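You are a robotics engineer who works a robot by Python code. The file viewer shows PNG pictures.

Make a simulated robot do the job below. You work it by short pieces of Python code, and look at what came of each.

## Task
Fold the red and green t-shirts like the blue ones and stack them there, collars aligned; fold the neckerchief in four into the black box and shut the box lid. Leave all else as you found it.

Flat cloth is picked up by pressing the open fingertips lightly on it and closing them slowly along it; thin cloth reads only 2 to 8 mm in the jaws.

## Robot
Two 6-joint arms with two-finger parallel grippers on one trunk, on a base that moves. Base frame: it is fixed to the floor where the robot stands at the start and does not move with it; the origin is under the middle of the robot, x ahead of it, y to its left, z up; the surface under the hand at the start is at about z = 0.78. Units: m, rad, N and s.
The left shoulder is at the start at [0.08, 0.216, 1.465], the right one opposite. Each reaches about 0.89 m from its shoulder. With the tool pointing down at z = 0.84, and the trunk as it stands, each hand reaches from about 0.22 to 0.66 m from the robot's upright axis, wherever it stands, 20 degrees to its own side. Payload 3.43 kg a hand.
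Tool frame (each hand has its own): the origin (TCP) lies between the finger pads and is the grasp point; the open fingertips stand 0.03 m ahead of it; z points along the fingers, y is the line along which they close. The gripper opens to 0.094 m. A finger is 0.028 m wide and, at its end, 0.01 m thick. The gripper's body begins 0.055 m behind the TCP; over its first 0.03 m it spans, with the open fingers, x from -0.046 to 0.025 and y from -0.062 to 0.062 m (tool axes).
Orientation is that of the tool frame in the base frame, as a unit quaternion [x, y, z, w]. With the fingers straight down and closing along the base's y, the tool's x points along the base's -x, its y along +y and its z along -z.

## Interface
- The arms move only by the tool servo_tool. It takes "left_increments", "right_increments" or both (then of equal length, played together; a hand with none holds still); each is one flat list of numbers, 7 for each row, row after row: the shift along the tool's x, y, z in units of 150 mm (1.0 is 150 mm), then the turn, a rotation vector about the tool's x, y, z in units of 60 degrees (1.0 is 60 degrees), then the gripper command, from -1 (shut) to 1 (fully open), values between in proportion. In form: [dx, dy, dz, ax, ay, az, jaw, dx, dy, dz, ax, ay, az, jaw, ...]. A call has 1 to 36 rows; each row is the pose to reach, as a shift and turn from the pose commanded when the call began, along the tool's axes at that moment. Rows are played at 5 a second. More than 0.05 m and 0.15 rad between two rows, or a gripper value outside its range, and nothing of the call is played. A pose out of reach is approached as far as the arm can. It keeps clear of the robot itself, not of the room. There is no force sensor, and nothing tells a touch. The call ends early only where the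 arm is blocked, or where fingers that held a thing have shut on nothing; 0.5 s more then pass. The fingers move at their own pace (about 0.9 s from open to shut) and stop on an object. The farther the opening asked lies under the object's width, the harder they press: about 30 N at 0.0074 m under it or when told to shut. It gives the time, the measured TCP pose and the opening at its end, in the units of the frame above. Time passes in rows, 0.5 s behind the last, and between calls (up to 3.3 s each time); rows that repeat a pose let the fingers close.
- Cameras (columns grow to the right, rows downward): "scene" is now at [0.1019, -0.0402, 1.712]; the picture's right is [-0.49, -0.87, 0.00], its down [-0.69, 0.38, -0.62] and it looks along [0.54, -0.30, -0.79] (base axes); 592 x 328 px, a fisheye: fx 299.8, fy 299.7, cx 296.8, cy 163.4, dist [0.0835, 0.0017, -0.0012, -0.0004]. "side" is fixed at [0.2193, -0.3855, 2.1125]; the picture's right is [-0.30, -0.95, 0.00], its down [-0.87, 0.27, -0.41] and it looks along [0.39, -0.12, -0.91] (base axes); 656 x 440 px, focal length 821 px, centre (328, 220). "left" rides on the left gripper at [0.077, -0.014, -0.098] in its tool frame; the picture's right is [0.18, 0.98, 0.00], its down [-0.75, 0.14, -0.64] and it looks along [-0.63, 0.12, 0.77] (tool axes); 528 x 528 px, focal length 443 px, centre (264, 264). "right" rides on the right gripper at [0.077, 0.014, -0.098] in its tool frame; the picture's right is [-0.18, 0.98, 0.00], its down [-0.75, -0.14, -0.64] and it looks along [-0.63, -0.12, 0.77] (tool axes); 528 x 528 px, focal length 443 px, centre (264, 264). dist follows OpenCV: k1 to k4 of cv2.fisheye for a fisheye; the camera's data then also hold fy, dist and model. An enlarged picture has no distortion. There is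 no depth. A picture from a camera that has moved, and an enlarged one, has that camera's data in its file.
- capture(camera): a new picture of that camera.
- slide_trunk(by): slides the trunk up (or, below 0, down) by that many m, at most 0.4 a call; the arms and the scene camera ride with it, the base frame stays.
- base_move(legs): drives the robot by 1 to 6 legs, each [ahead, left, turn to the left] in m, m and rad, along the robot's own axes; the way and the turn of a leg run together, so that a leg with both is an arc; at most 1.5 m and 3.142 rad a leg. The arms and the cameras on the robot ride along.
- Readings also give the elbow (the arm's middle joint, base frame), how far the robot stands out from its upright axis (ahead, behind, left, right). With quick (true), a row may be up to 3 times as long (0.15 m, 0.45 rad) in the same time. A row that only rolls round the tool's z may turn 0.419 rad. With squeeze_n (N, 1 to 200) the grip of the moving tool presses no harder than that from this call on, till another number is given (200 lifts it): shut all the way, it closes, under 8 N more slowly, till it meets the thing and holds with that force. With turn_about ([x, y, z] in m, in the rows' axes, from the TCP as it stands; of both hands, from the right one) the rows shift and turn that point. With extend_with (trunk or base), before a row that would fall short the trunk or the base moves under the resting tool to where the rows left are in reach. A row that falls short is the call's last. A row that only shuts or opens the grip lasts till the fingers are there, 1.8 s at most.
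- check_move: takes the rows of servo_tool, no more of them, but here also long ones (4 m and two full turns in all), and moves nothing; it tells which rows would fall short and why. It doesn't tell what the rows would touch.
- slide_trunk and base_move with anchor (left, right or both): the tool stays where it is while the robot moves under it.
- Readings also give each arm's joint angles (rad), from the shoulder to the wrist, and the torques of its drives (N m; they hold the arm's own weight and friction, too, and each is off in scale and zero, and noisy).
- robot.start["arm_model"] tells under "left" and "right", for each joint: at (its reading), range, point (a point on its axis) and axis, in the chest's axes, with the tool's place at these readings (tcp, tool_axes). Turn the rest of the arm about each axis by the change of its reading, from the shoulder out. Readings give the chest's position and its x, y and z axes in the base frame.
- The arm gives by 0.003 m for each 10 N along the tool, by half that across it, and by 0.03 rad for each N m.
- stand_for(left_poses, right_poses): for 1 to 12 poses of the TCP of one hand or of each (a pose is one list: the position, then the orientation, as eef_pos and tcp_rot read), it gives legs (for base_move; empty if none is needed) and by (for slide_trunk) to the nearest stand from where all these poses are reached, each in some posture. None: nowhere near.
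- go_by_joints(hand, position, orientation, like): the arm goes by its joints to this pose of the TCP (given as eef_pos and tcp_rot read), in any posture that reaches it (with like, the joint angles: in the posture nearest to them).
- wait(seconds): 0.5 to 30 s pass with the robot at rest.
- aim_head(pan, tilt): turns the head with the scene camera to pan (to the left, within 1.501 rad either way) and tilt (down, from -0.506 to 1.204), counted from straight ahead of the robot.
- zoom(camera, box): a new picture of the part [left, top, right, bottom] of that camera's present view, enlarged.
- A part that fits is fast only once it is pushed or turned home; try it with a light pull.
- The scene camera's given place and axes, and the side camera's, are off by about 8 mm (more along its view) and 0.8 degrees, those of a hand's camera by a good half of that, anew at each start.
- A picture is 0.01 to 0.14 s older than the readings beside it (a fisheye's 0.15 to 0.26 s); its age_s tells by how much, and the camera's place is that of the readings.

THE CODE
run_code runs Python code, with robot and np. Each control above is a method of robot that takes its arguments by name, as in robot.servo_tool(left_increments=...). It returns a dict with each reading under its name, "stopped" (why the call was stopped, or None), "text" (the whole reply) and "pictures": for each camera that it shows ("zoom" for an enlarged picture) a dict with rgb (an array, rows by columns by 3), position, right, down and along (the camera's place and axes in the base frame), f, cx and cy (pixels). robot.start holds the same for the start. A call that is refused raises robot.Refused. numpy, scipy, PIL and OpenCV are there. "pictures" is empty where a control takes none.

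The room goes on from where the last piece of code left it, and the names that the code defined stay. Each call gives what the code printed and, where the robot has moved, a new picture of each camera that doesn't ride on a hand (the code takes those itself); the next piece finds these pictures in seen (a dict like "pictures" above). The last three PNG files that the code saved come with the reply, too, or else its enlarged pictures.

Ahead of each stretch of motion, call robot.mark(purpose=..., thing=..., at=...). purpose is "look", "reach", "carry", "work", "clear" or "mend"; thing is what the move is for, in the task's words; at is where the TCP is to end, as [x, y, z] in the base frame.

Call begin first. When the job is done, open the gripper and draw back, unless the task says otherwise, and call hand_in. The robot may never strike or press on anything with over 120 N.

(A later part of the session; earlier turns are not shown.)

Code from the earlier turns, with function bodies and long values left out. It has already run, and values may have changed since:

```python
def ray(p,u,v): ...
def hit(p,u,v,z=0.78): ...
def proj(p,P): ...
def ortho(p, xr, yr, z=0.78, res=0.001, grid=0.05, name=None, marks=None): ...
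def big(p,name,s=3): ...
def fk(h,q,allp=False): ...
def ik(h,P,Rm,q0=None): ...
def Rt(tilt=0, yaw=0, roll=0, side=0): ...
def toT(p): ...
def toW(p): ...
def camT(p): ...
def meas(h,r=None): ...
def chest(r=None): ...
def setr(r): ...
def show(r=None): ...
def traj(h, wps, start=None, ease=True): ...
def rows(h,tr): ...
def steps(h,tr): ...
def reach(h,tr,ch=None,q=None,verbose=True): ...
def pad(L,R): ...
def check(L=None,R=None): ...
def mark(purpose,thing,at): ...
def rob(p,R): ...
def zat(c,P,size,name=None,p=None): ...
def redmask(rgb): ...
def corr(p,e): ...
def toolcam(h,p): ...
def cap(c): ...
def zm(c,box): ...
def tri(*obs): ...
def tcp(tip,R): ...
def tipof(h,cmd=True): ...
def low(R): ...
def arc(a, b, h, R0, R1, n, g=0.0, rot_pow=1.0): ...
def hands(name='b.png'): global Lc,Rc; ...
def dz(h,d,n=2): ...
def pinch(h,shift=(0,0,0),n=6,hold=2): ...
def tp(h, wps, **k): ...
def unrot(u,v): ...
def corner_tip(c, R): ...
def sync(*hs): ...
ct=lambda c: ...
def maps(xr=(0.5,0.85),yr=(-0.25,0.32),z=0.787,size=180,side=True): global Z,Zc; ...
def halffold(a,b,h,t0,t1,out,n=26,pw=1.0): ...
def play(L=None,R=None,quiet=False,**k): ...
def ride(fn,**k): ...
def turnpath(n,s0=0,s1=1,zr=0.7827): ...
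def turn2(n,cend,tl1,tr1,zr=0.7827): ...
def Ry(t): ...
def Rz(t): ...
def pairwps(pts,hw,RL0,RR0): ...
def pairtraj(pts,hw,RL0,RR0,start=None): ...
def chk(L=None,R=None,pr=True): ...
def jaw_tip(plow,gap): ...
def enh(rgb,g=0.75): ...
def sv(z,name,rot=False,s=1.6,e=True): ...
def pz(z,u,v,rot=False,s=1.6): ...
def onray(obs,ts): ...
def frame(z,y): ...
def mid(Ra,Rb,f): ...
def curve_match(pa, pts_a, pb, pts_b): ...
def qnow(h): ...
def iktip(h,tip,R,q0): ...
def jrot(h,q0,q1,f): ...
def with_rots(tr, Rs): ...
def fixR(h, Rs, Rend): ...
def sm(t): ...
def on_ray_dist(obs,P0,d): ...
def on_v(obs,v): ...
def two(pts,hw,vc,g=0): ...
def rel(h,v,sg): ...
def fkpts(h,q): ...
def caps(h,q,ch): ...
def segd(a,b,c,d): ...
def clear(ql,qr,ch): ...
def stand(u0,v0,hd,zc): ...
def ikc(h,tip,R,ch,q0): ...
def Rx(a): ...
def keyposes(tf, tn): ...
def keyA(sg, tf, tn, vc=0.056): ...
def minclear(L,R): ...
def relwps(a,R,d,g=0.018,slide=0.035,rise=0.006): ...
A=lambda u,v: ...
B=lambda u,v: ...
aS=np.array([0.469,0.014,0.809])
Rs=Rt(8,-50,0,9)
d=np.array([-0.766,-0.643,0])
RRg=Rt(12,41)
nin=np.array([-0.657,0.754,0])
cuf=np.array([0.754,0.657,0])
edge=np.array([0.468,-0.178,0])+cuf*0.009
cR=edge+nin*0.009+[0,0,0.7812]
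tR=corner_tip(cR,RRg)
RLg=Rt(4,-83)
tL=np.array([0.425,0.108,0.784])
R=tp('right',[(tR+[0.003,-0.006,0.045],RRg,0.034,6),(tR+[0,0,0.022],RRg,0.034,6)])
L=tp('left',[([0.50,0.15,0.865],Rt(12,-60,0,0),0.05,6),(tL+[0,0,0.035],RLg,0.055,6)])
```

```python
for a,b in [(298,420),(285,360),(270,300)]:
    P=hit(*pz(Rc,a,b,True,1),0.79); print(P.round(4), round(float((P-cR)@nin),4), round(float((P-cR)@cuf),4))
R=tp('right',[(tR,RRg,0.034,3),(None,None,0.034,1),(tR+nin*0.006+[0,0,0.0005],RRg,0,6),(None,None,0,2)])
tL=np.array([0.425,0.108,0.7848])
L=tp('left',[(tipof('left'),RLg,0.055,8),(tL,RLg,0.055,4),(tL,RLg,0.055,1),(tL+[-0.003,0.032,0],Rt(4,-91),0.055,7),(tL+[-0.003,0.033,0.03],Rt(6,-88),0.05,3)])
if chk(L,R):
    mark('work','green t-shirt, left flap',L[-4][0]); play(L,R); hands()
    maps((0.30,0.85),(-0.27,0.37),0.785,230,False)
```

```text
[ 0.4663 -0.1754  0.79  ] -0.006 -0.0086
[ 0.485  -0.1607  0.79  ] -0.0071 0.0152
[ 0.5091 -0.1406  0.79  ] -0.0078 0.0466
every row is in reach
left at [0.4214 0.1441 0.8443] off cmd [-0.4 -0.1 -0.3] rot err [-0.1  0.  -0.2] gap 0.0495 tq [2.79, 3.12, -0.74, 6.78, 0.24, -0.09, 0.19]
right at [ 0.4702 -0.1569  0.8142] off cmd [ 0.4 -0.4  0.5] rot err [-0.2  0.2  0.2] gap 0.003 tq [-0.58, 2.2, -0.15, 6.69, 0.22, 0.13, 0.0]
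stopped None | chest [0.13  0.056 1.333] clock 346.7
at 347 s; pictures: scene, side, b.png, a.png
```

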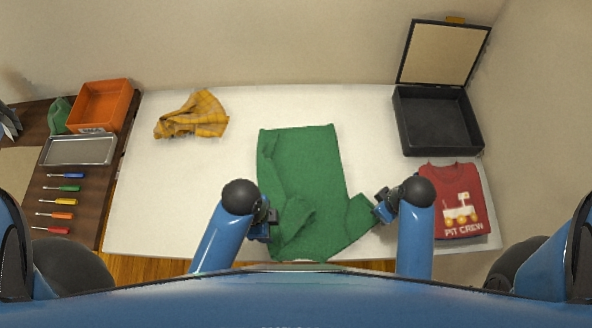

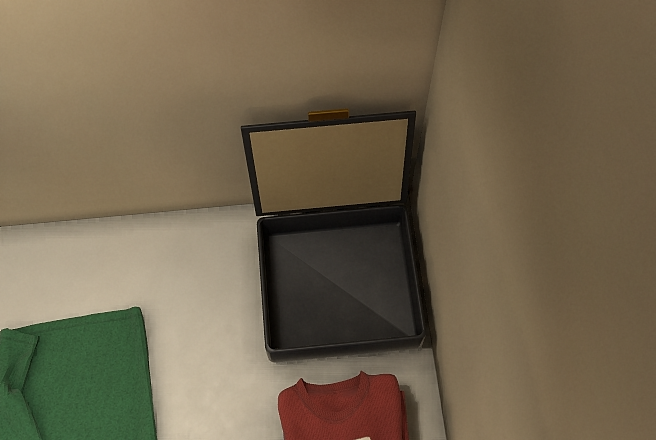

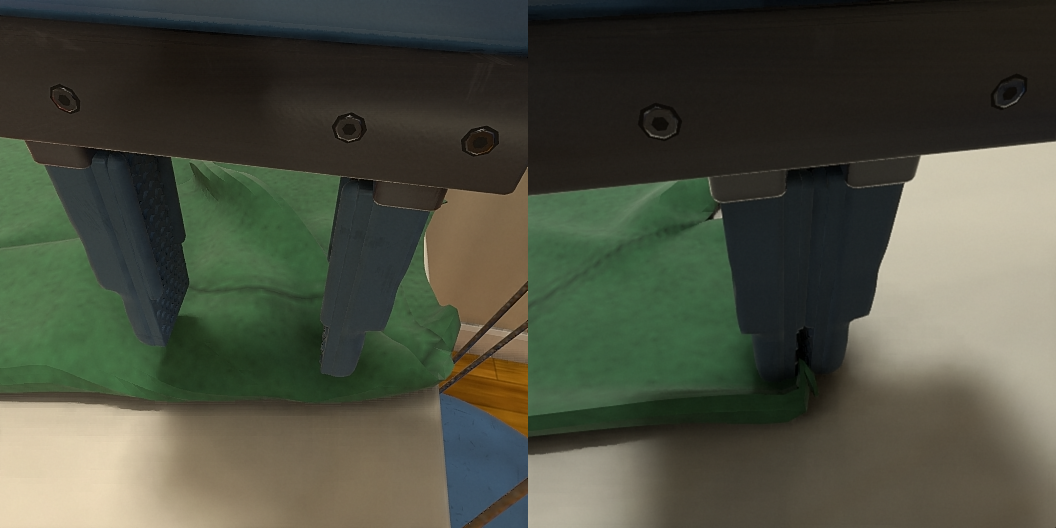

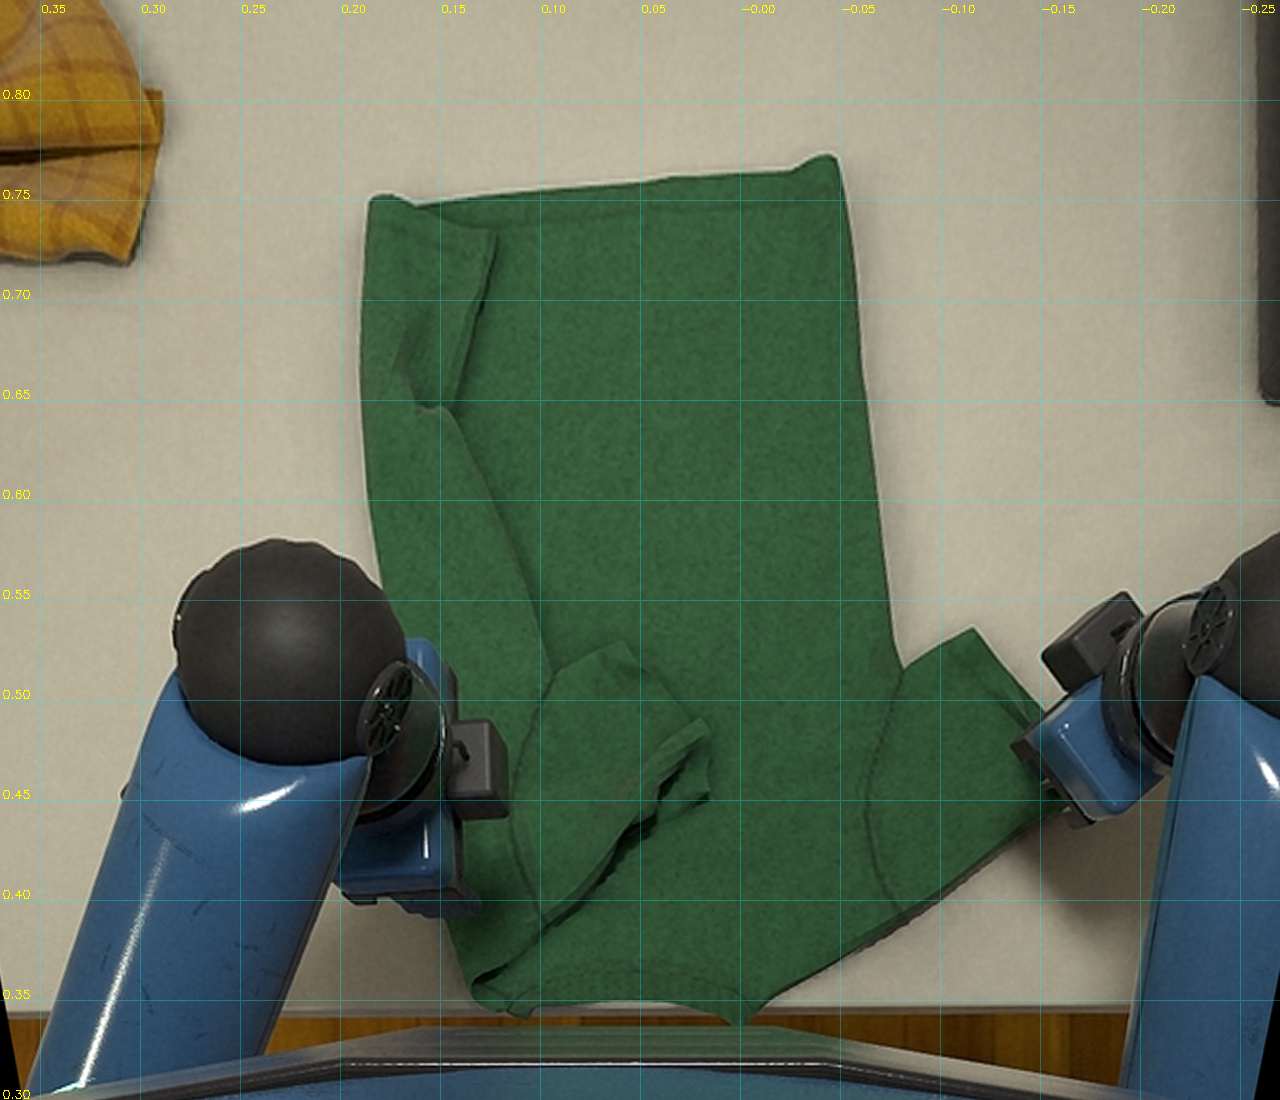

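```python
Rw=Rt(20,-8); w0=corner_tip([0.708,0.152,0.7855],Rw); w1=corner_tip([0.735,0.142,0.7855],Rw)
RLg=Rt(28,6); cL=np.array([0.738,-0.042,0.7815]); tL=corner_tip(cL,RLg)
L1=tp('left',[([0.58,0.155,0.855],Rt(14,-40),0.03,6),(w0+[-0.004,0,0.025],Rw,0.016,5),(w0,Rw,0.016,3),(w1,Rw,0.016,5),(w1+[0.002,-0.004,0.025],Rw,0.018,2)])
L2=tp('left',[([0.58,0.155,0.855],Rt(14,-40),0.03,6),(w0+[-0.004,0,0.025],Rw,0.016,5),(w0,Rw,0.016,3),(w1,Rw,0.016,5),(w1+[0.002,-0.004,0.025],Rw,0.018,2),([0.745,0.04,0.835],Rt(25,0),0.03,4),(tL+[0,0,0.027],RLg,0.036,5)])
if minclear(L2,None)>0.02 and chk(L2):
    mark('work','green t-shirt, left flap',L1[-3][0]); play(L2[:21],quiet=True)
    mark('reach','green t-shirt, right hem corner',tcp(tL,RLg)); play(L2[21:]); hands()
    maps((0.30,0.85),(-0.27,0.37),0.785,230,True)
```

```text
clear [0.21 0.22 0.22 0.22 0.22 0.23 0.24 0.25 0.26 0.27 0.27 0.27 0.27 0.27
 0.27 0.27 0.27 0.27 0.27 0.27 0.27 0.27 0.24 0.22 0.19 0.17 0.15 0.14
 0.13 0.12] ik 0.0
every row is in reach
left at [ 0.7348 -0.0426  0.8412] off cmd [-0.6 -0.3  0.1] rot err [-0.1 -0.1 -0. ] gap 0.0355 tq [2.69, 18.88, -0.27, 7.55, -0.24, 0.15, 0.22]
right at [ 0.4702 -0.1569  0.8142] off cmd [ 0.4 -0.4  0.5] rot err [-0.2  0.2  0.2] gap 0.003 tq [-0.7, 2.23, -0.14, 6.6, 0.1, 0.17, -0.01]
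stopped None | chest [0.13  0.056 1.333] clock 354.9
at 355 s; pictures: scene, side, b.png, a.png, c.png
```

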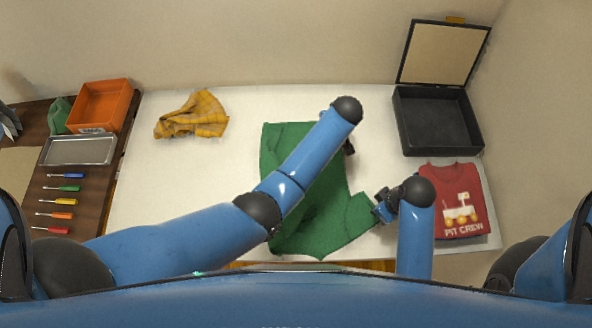

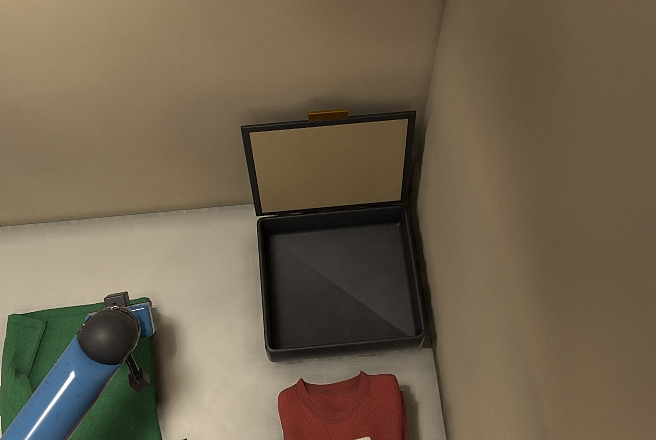

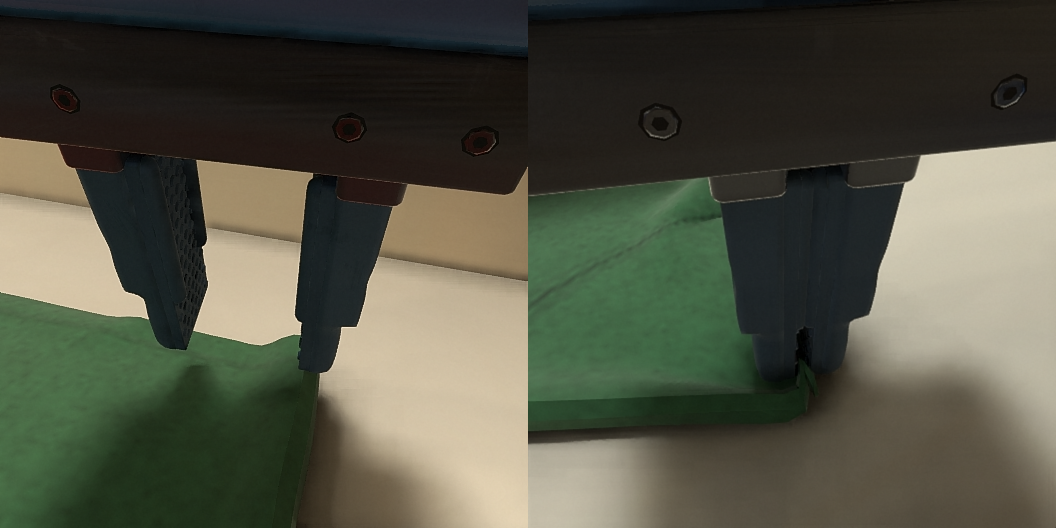

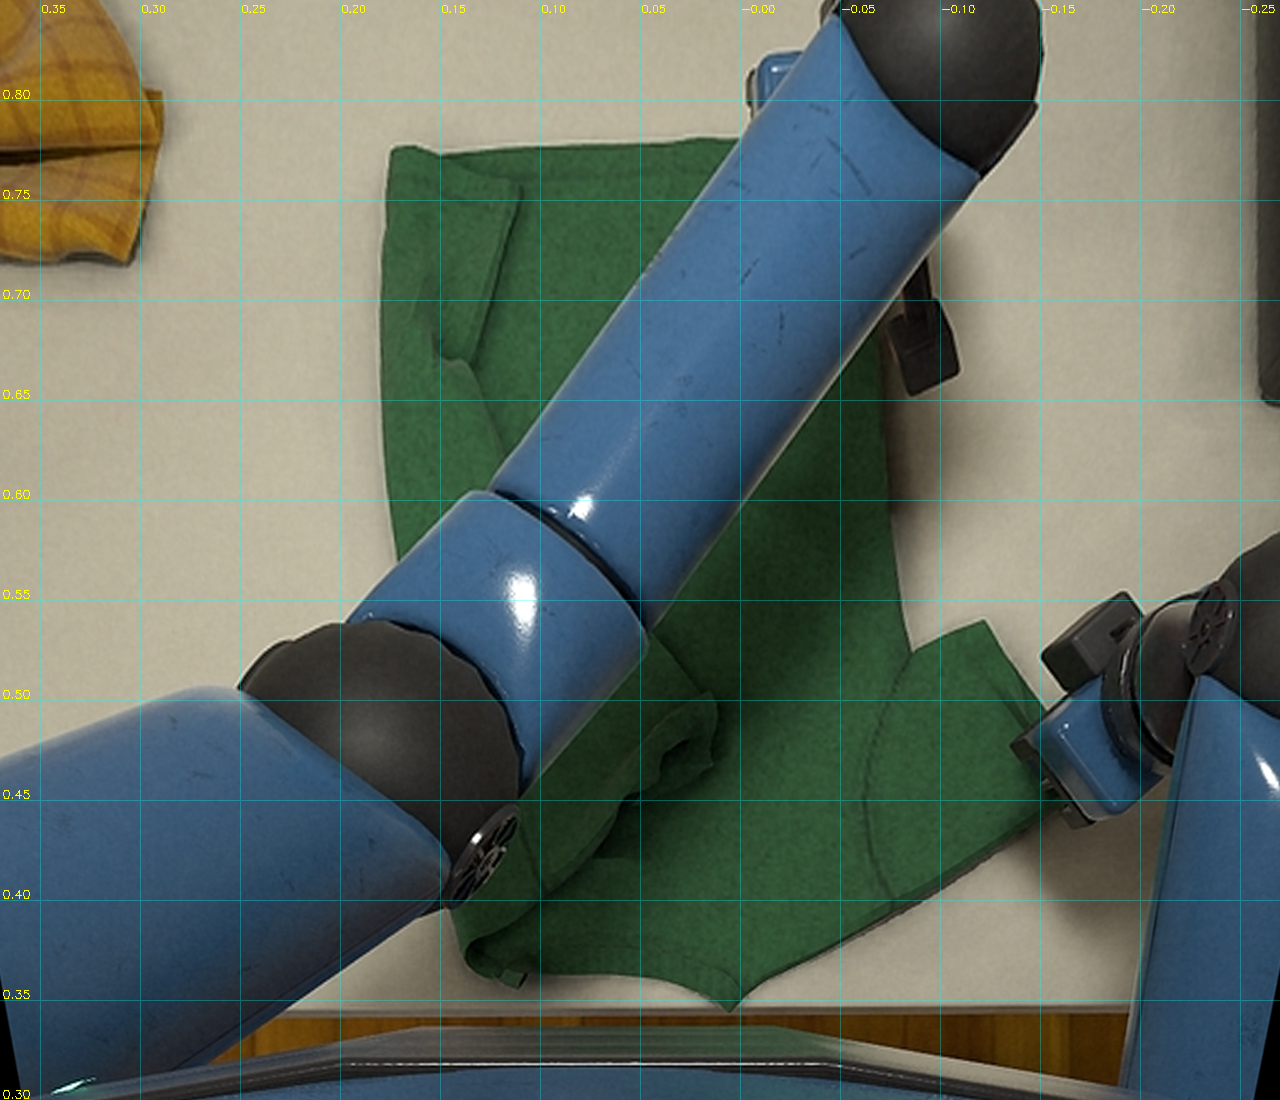

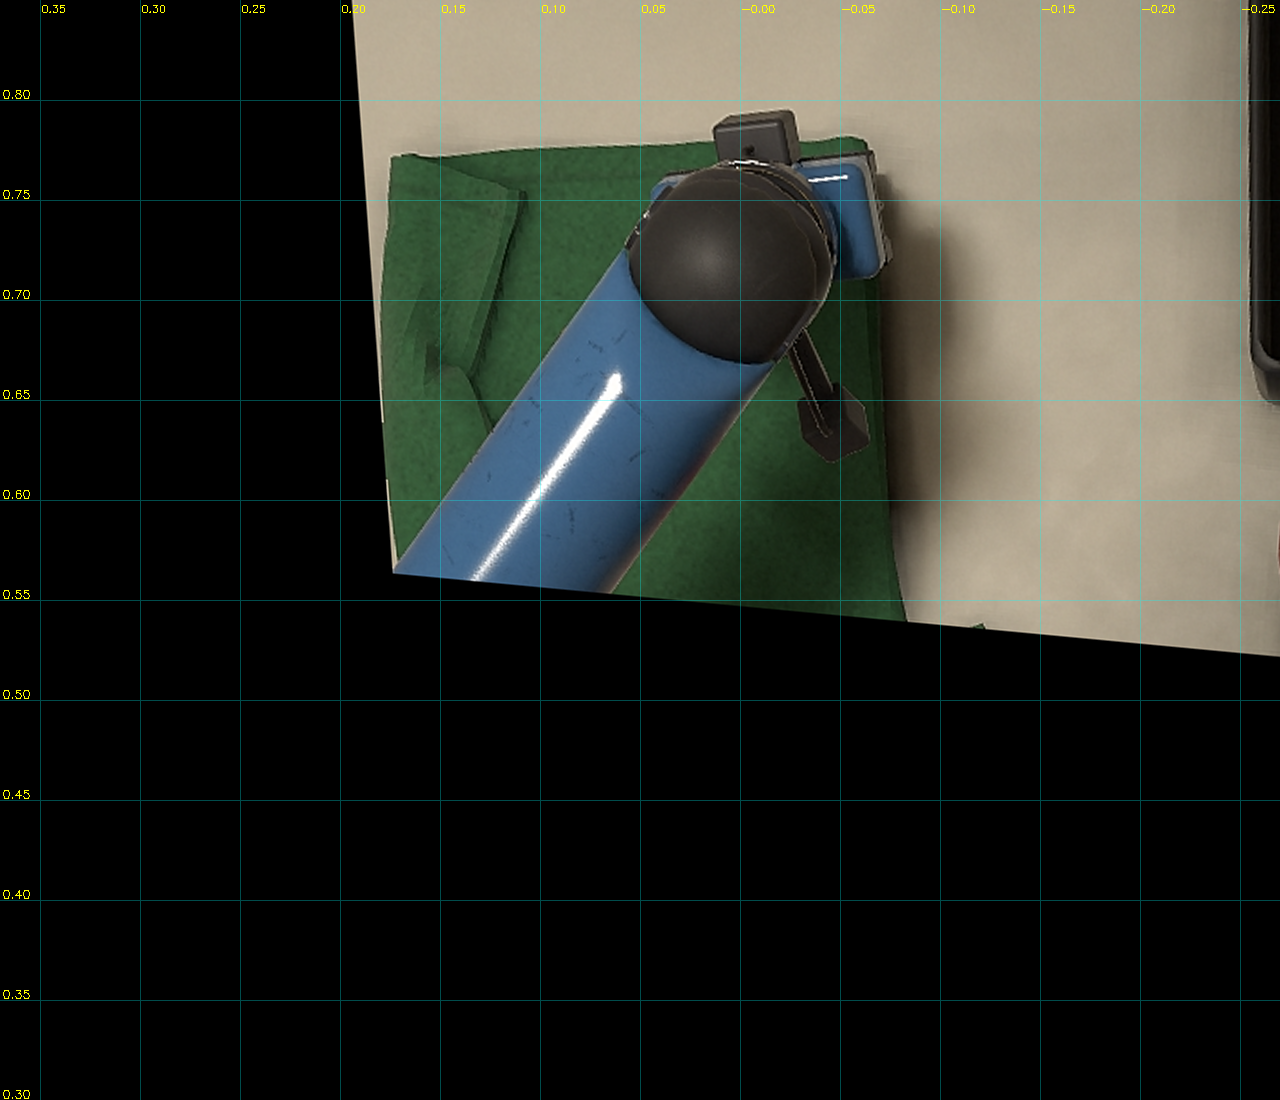

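```python
for a,b in [(318,380),(312,420),(305,460),(297,520)]: print(hit(*pz(Lc,a,b,True,1),0.788).round(4))
RLg=Rt(28,3); cL=np.array([0.747,-0.0545,0.7815]); tL=corner_tip(cL,RLg)
L=tp('left',[(tL+[0,0,0.012],RLg,0.036,3),(tL,RLg,0.036,2),(None,None,0.036,1),(tL+[0,0.008,0.0005],RLg,0,6),(None,None,0,2)])
if minclear(L,None)>0.02 and chk(L):
    mark('reach','green t-shirt, right hem corner',tcp(tL,RLg)); play(L); hands()
    maps((0.30,0.85),(-0.27,0.37),0.785,230,False)
```

```text
[ 0.7649 -0.0661  0.788 ]
[ 0.742  -0.0675  0.788 ]
[ 0.724  -0.0683  0.788 ]
[ 0.7034 -0.0699  0.788 ]
clear [0.12 0.12 0.12 0.12 0.12 0.12 0.12 0.12 0.12 0.12 0.12 0.12 0.12 0.12] ik 0.0
every row is in reach
left at [ 0.7437 -0.048   0.8155] off cmd [-0.7 -1.3  0.9] rot err [-0.3 -0.1  0.1] gap 0.0027 tq [3.13, 17.64, -0.31, 5.85, -0.2, -0.06, 0.27]
right at [ 0.4701 -0.157   0.8142] off cmd [ 0.3 -0.4  0.5] rot err [-0.2  0.2  0.2] gap 0.003 tq [-0.61, 2.01, -0.07, 6.55, 0.11, 0.11, 0.01]
stopped None | chest [0.13  0.056 1.333] clock 358.7
at 359 s; pictures: scene, side, b.png, a.png
```

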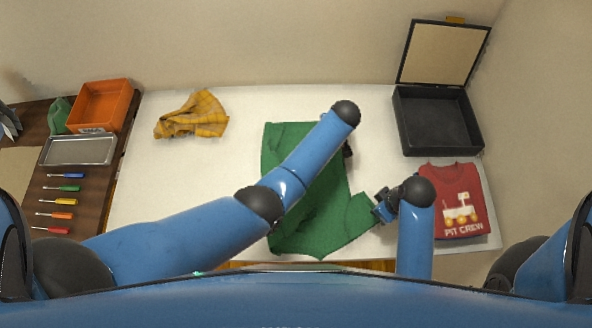

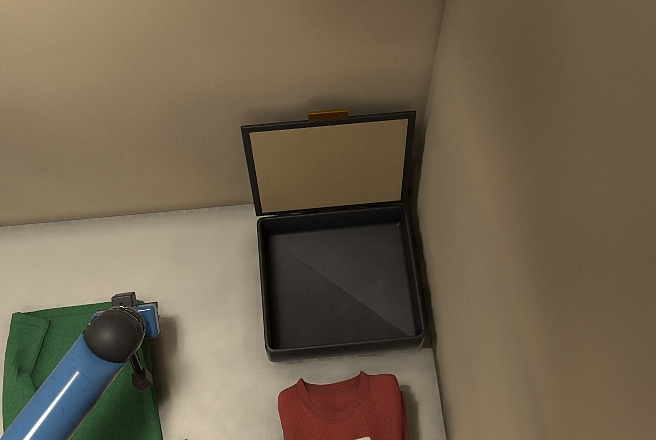

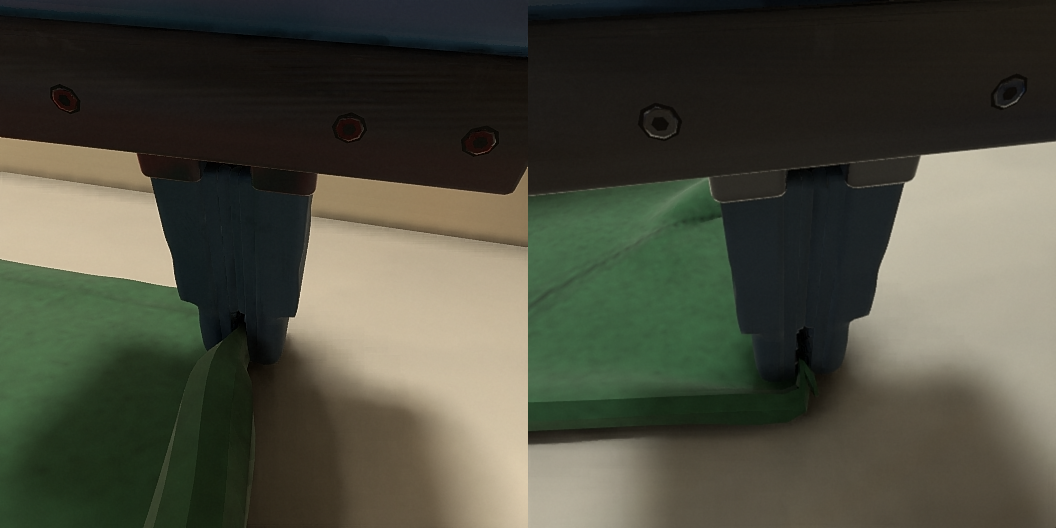

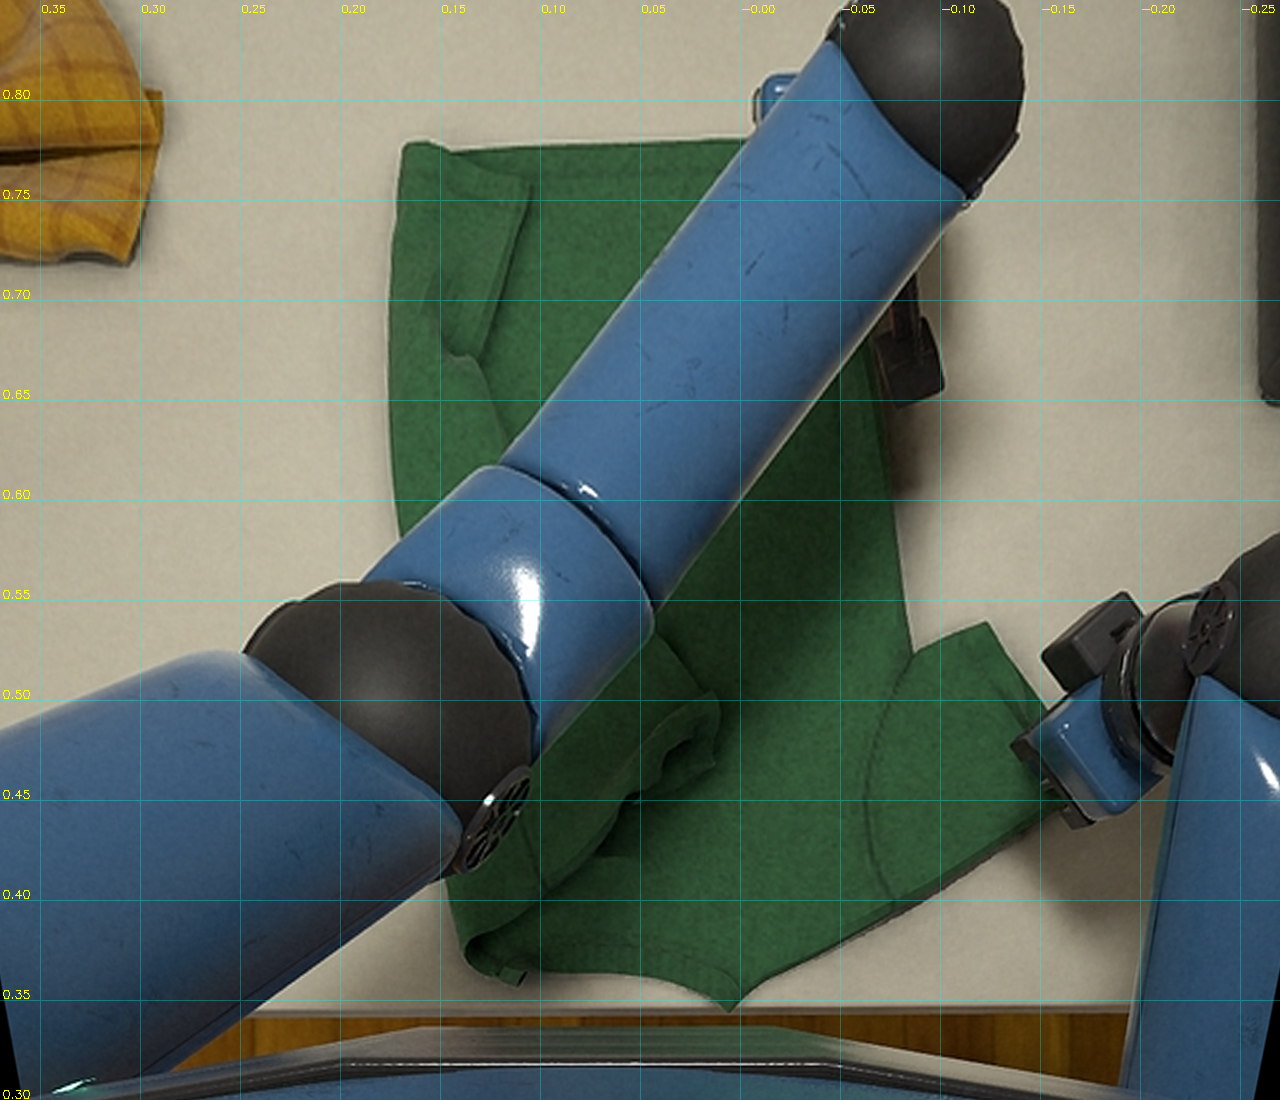

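```python
Rh=Rx(-24)@Rt(28,3); aH=np.array([0.757,0.019,0.801])
L=tp('left',[([0.758,-0.04,0.812],Rx(-4)@Rt(28,3),0,4),([0.758,-0.018,0.825],Rx(-12)@Rt(28,3),0,3),([0.757,0.007,0.816],Rx(-20)@Rt(28,3),0,3),(aH,Rh,0,3)])
R=tp('right',[([0.474,-0.135,0.835],Rt(15,33,0,0),0,4),([0.472,-0.095,0.874],Rt(18,23,0,2),0,3),([0.469,-0.05,0.896],Rt(20,12,0,4),0,3),([0.466,-0.015,0.9],Rt(20,4,0,4),0,3)])
if minclear(L,R)>0.02 and chk(L,R):
    mark('work','green t-shirt, right side fold',L[-1][0]); play(L,R); hands()
    maps((0.30,0.85),(-0.27,0.37),0.785,230,True)
```

```text
clear [0.12 0.12 0.12 0.12 0.12 0.12 0.11 0.11 0.1  0.1  0.09 0.08 0.07] ik 0.0
every row is in reach
left at [0.7426 0.0284 0.8247] off cmd [-0.3 -0.7 -0.8] rot err [ 0.1  0.1 -0.1] gap 0.0025 tq [2.87, 16.28, -0.3, 8.25, 0.23, 0.38, 0.28]
right at [ 0.4553 -0.0176  0.9277] off cmd [-0.6  0.  -0.4] rot err [ 0.2 -0.2 -0.1] gap 0.0027 tq [-0.14, 3.44, 0.01, 6.98, 0.03, 0.49, 0.01]
stopped None | chest [0.131 0.056 1.333] clock 361.8
at 362 s; pictures: scene, side, b.png, a.png, c.png
```

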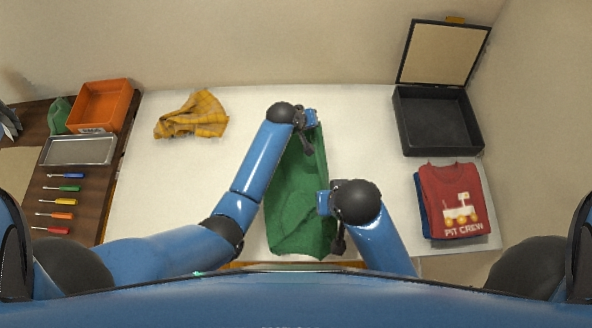

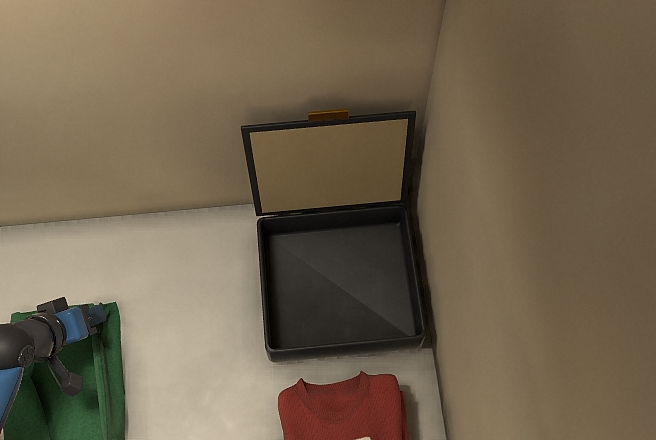

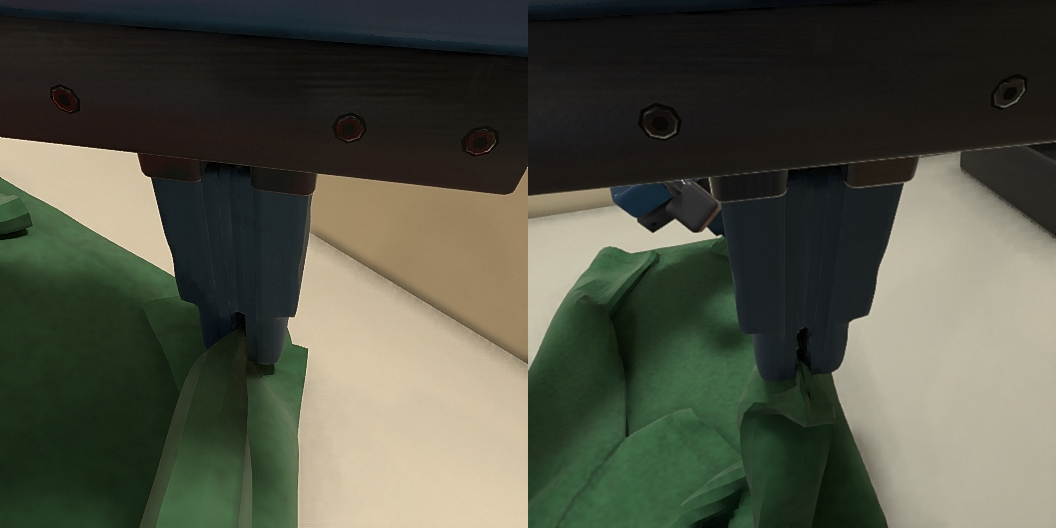

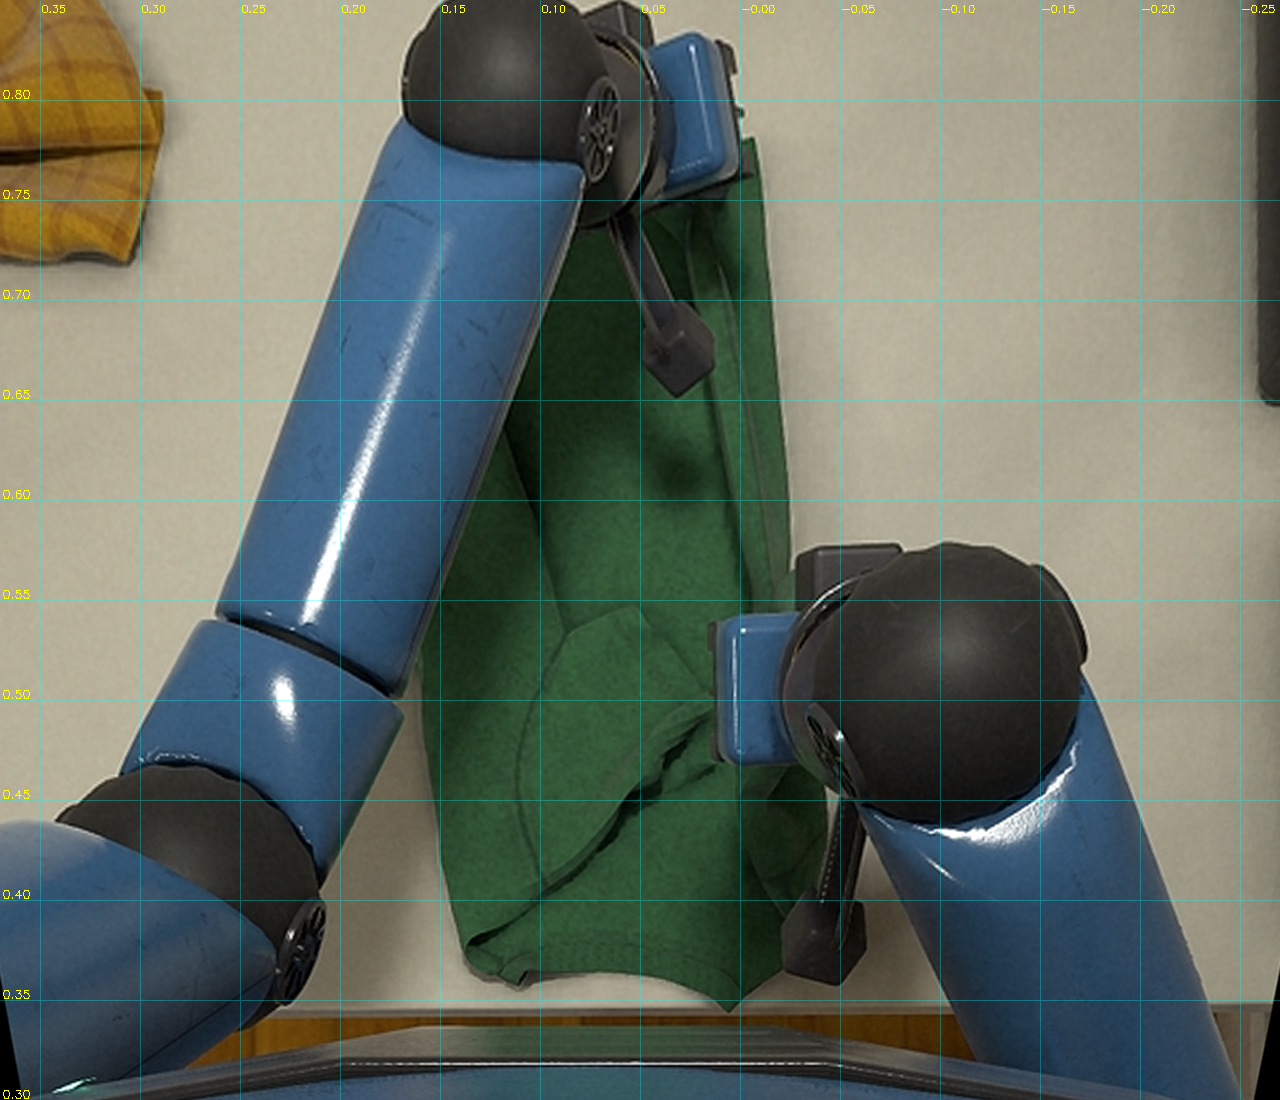

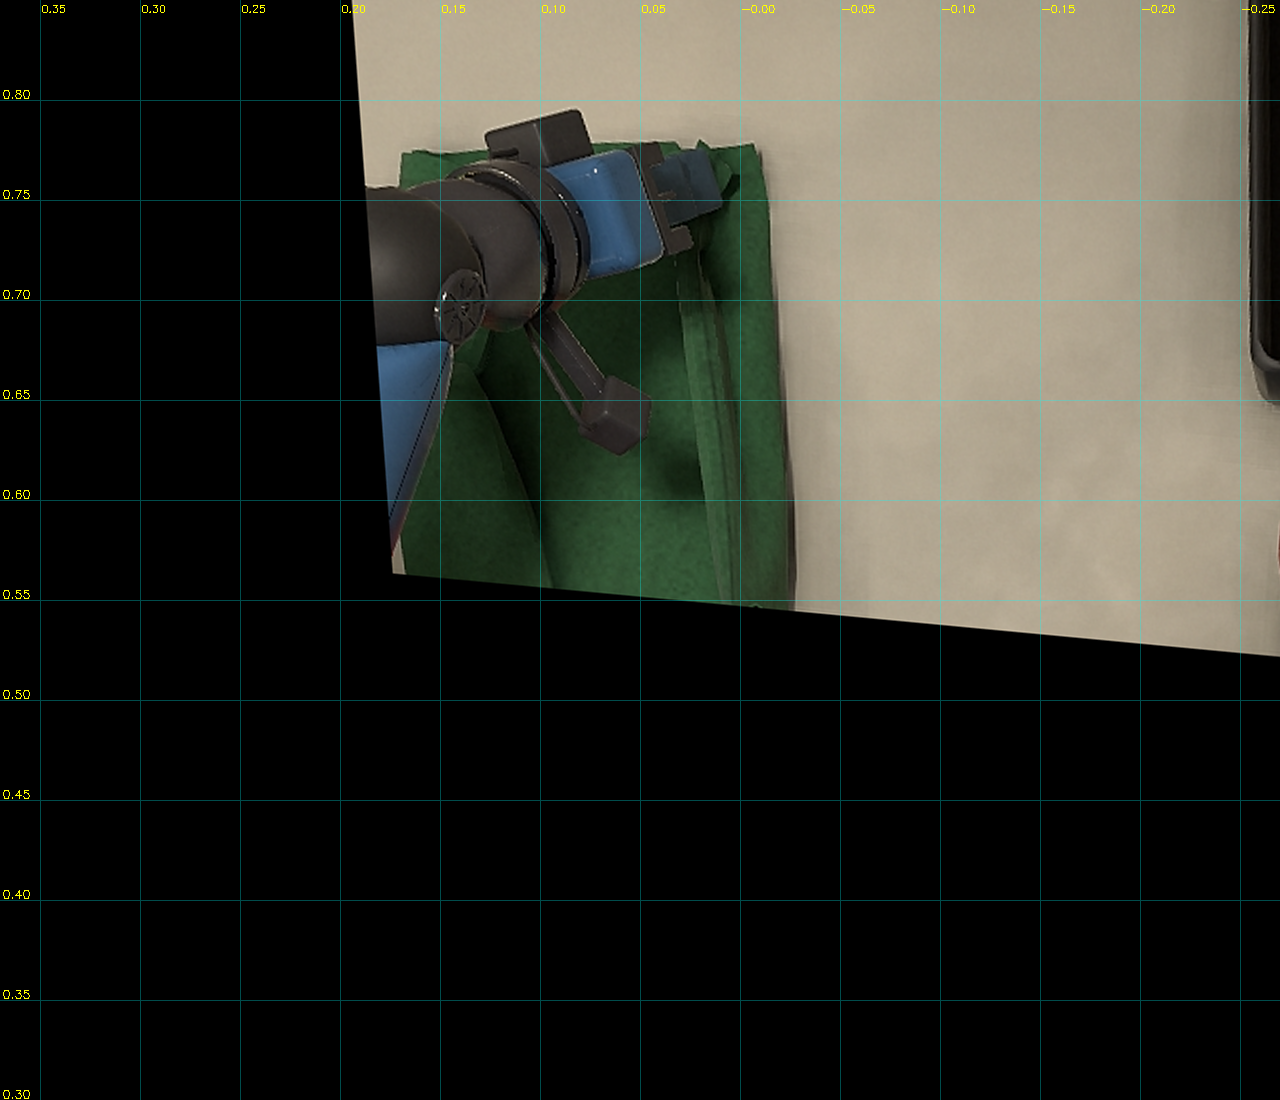

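```python
aH2=aH+[0,0.006,-0.0005]
L=tp('left',[(aH2,Rh,0,5)]+relwps(aH2,Rh,[0,1,0])+[([0.73,0.14,0.85],Rx(-20)@Rt(26,-5),0.03,3),([0.60,0.27,0.875],Rx(-14)@Rt(20,-30),0.034,5),([0.50,0.28,0.875],Rx(-14)@Rt(14,-50),0.04,4)])
Rs=Rt(16,-27,0,-10); aS=np.array([0.457,0.088,0.824])
R=tp('right',[([0.462,0.035,0.885],Rt(20,-10,0,8),0,6),([0.461,0.042,0.881],Rt(20,-12,0,8),0,8),([0.458,0.072,0.853],Rt(19,-21,0,0),0,4),(aS,Rs,0,5)])
print(len(L),len(R))
if minclear(L,R)>0.015 and chk(L,R):
    mark('work','green t-shirt, right side fold',R[-1][0]); play(L,R); hands()
    maps((0.30,0.85),(-0.27,0.37),0.785,230,True)
```

```text
23 23
clear [0.07 0.06 0.05 0.04 0.03 0.03 0.02 0.02 0.02 0.03 0.04 0.05 0.07 0.09
 0.1  0.11 0.11 0.11 0.11 0.1  0.09 0.08 0.08] ik 0.0085
every row is in reach
left at [0.4954 0.2918 0.8997] off cmd [ 0.1 -0.6 -2.2] rot err [-0.3 -0.3  0.3] gap 0.0395 tq [2.11, 5.33, 0.26, 6.49, 0.51, -0.2, 0.27]
right at [0.4528 0.095  0.8514] off cmd [ 0.9 -1.2 -1. ] rot err [ 0.8 -0.8  0.6] gap 0.0027 tq [-0.47, 8.79, -0.12, 7.56, -0.26, -0.06, 0.03]
stopped None | chest [0.131 0.056 1.333] clock 367.1
at 367 s; pictures: scene, side, b.png, a.png, c.png
```

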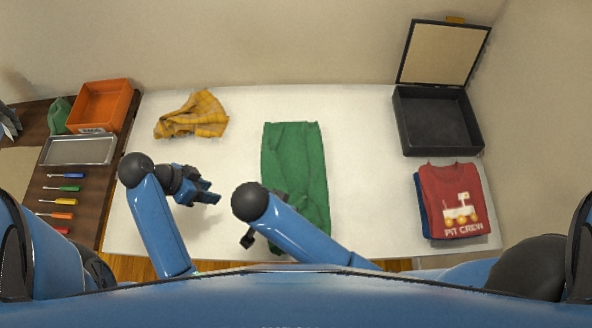

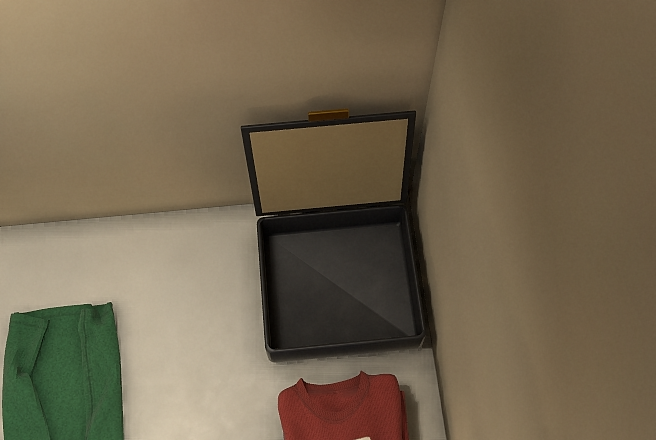

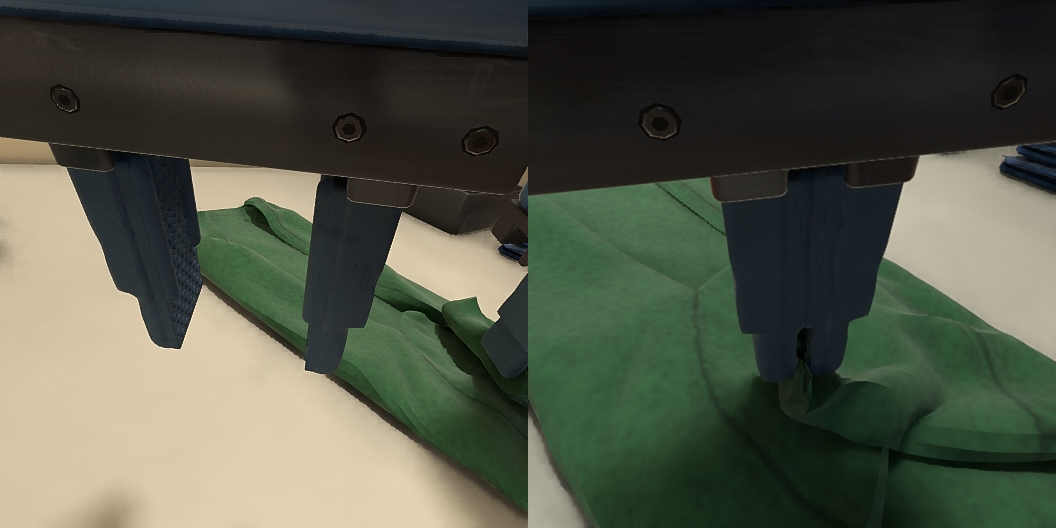

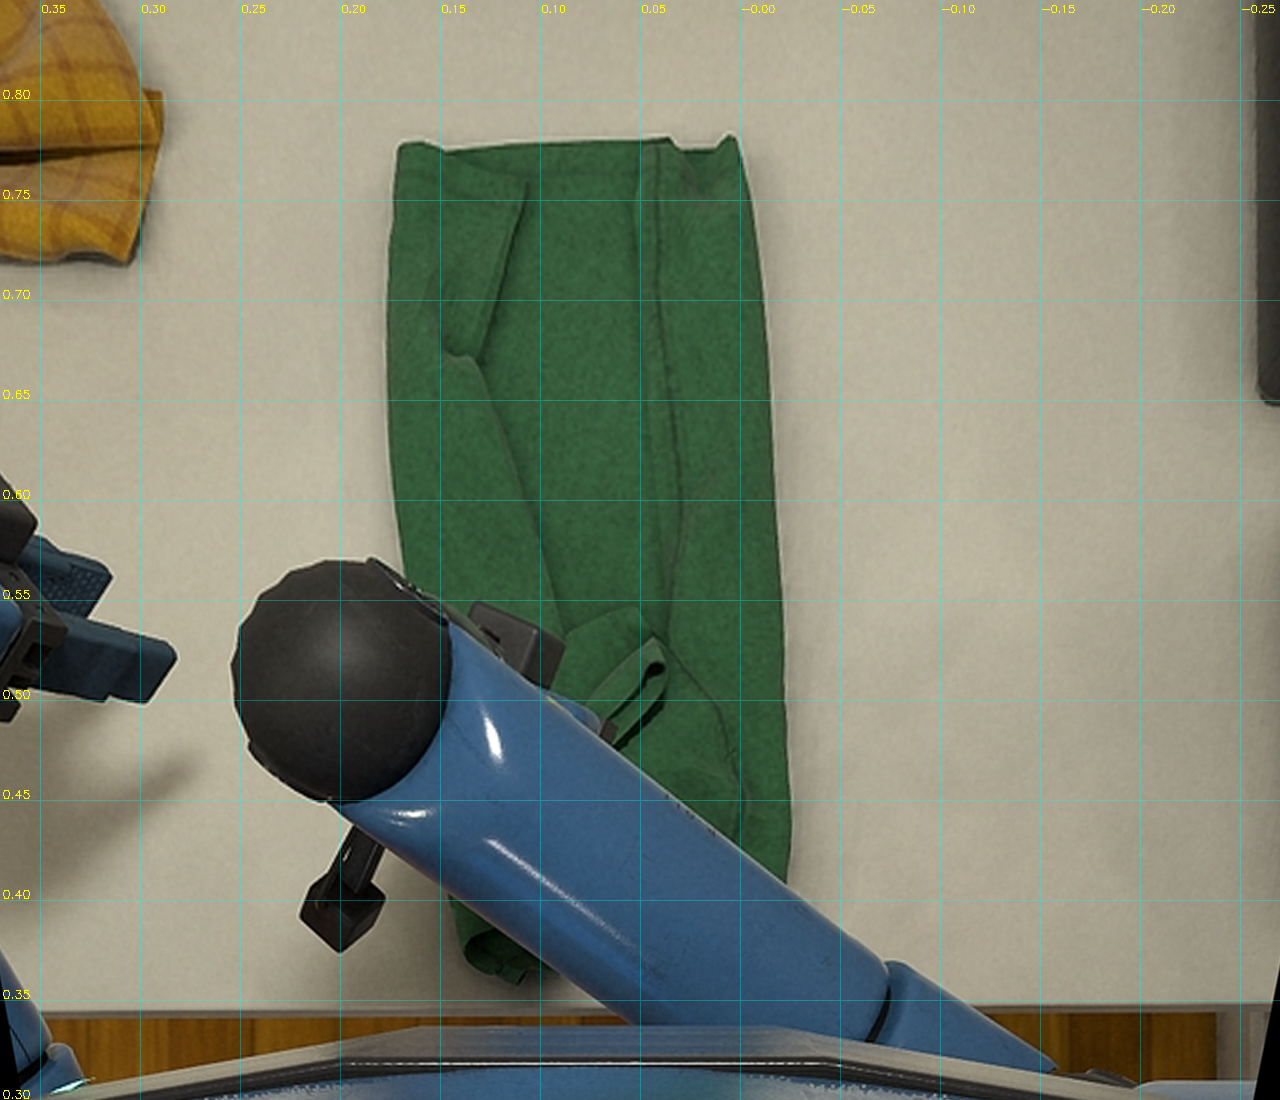

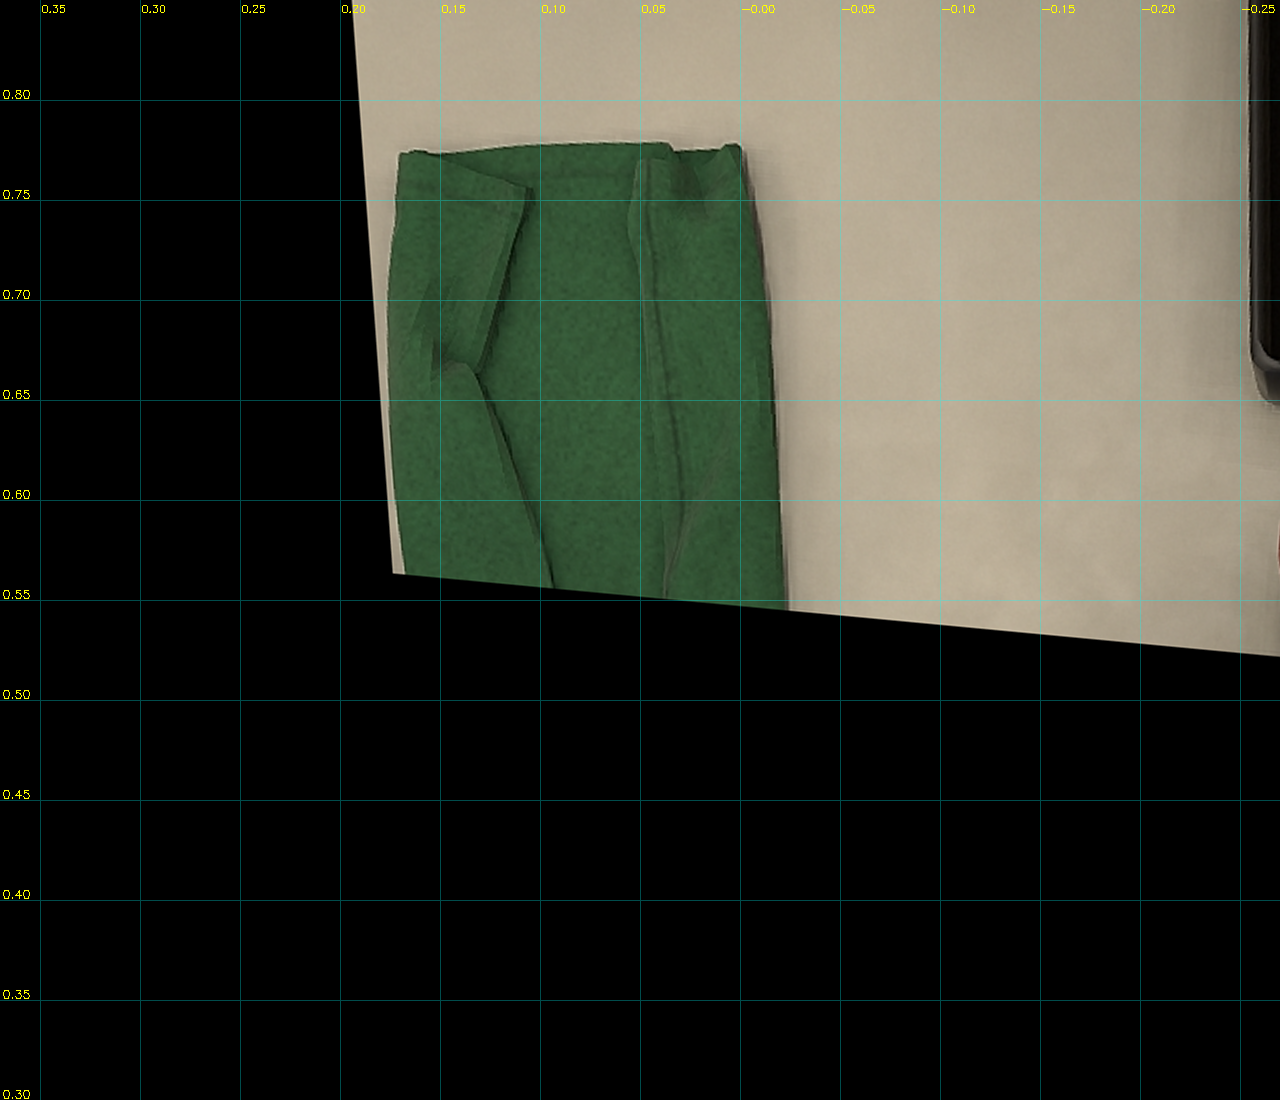

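```python
Rs2=Rt(26,-10,0,-10); aS2=np.array([0.459,0.094,0.815])
R=tp('right',[(aS2,Rs2,0,4)]+relwps(aS2,Rs2,[0.25,0.97,0],slide=0.026,rise=0.004)+[([0.475,0.105,0.87],Rt(24,0,0,0),0.03,3),([0.47,-0.10,0.875],Rt(14,50,0,6),0.04,8)])
if minclear(None,R)>0.015 and chk(None,R):
    mark('work','green t-shirt, right sleeve',R[3][0]); play(None,R[:4],quiet=True)
    mark('clear','green t-shirt, right sleeve',R[-1][0]); play(None,R[4:]); hands()
    maps((0.30,0.85),(-0.27,0.37),0.785,230,False)
    Za=zat('scene',[0.45,0.06,0.8],100); sv(Za,'c.png')
```

```text
clear [0.08 0.08 0.07 0.07 0.08 0.08 0.08 0.07 0.06 0.06 0.07 0.07 0.08 0.1
 0.13 0.17 0.21 0.25 0.29 0.3  0.3 ] ik 0.0051
right hand would fall short: row 2, 3, 4, 5, 6, 7, 8, 9, 10, 11, 12, 13, 14 (row 2: the arm would meet the robot's body; short by 0.006 m and 0.157 rad; another posture of the arm reaches the last pose; with extend_with the robot looks for a place from which the rows are in reach)
at 367 s; pictures: scene, side
```

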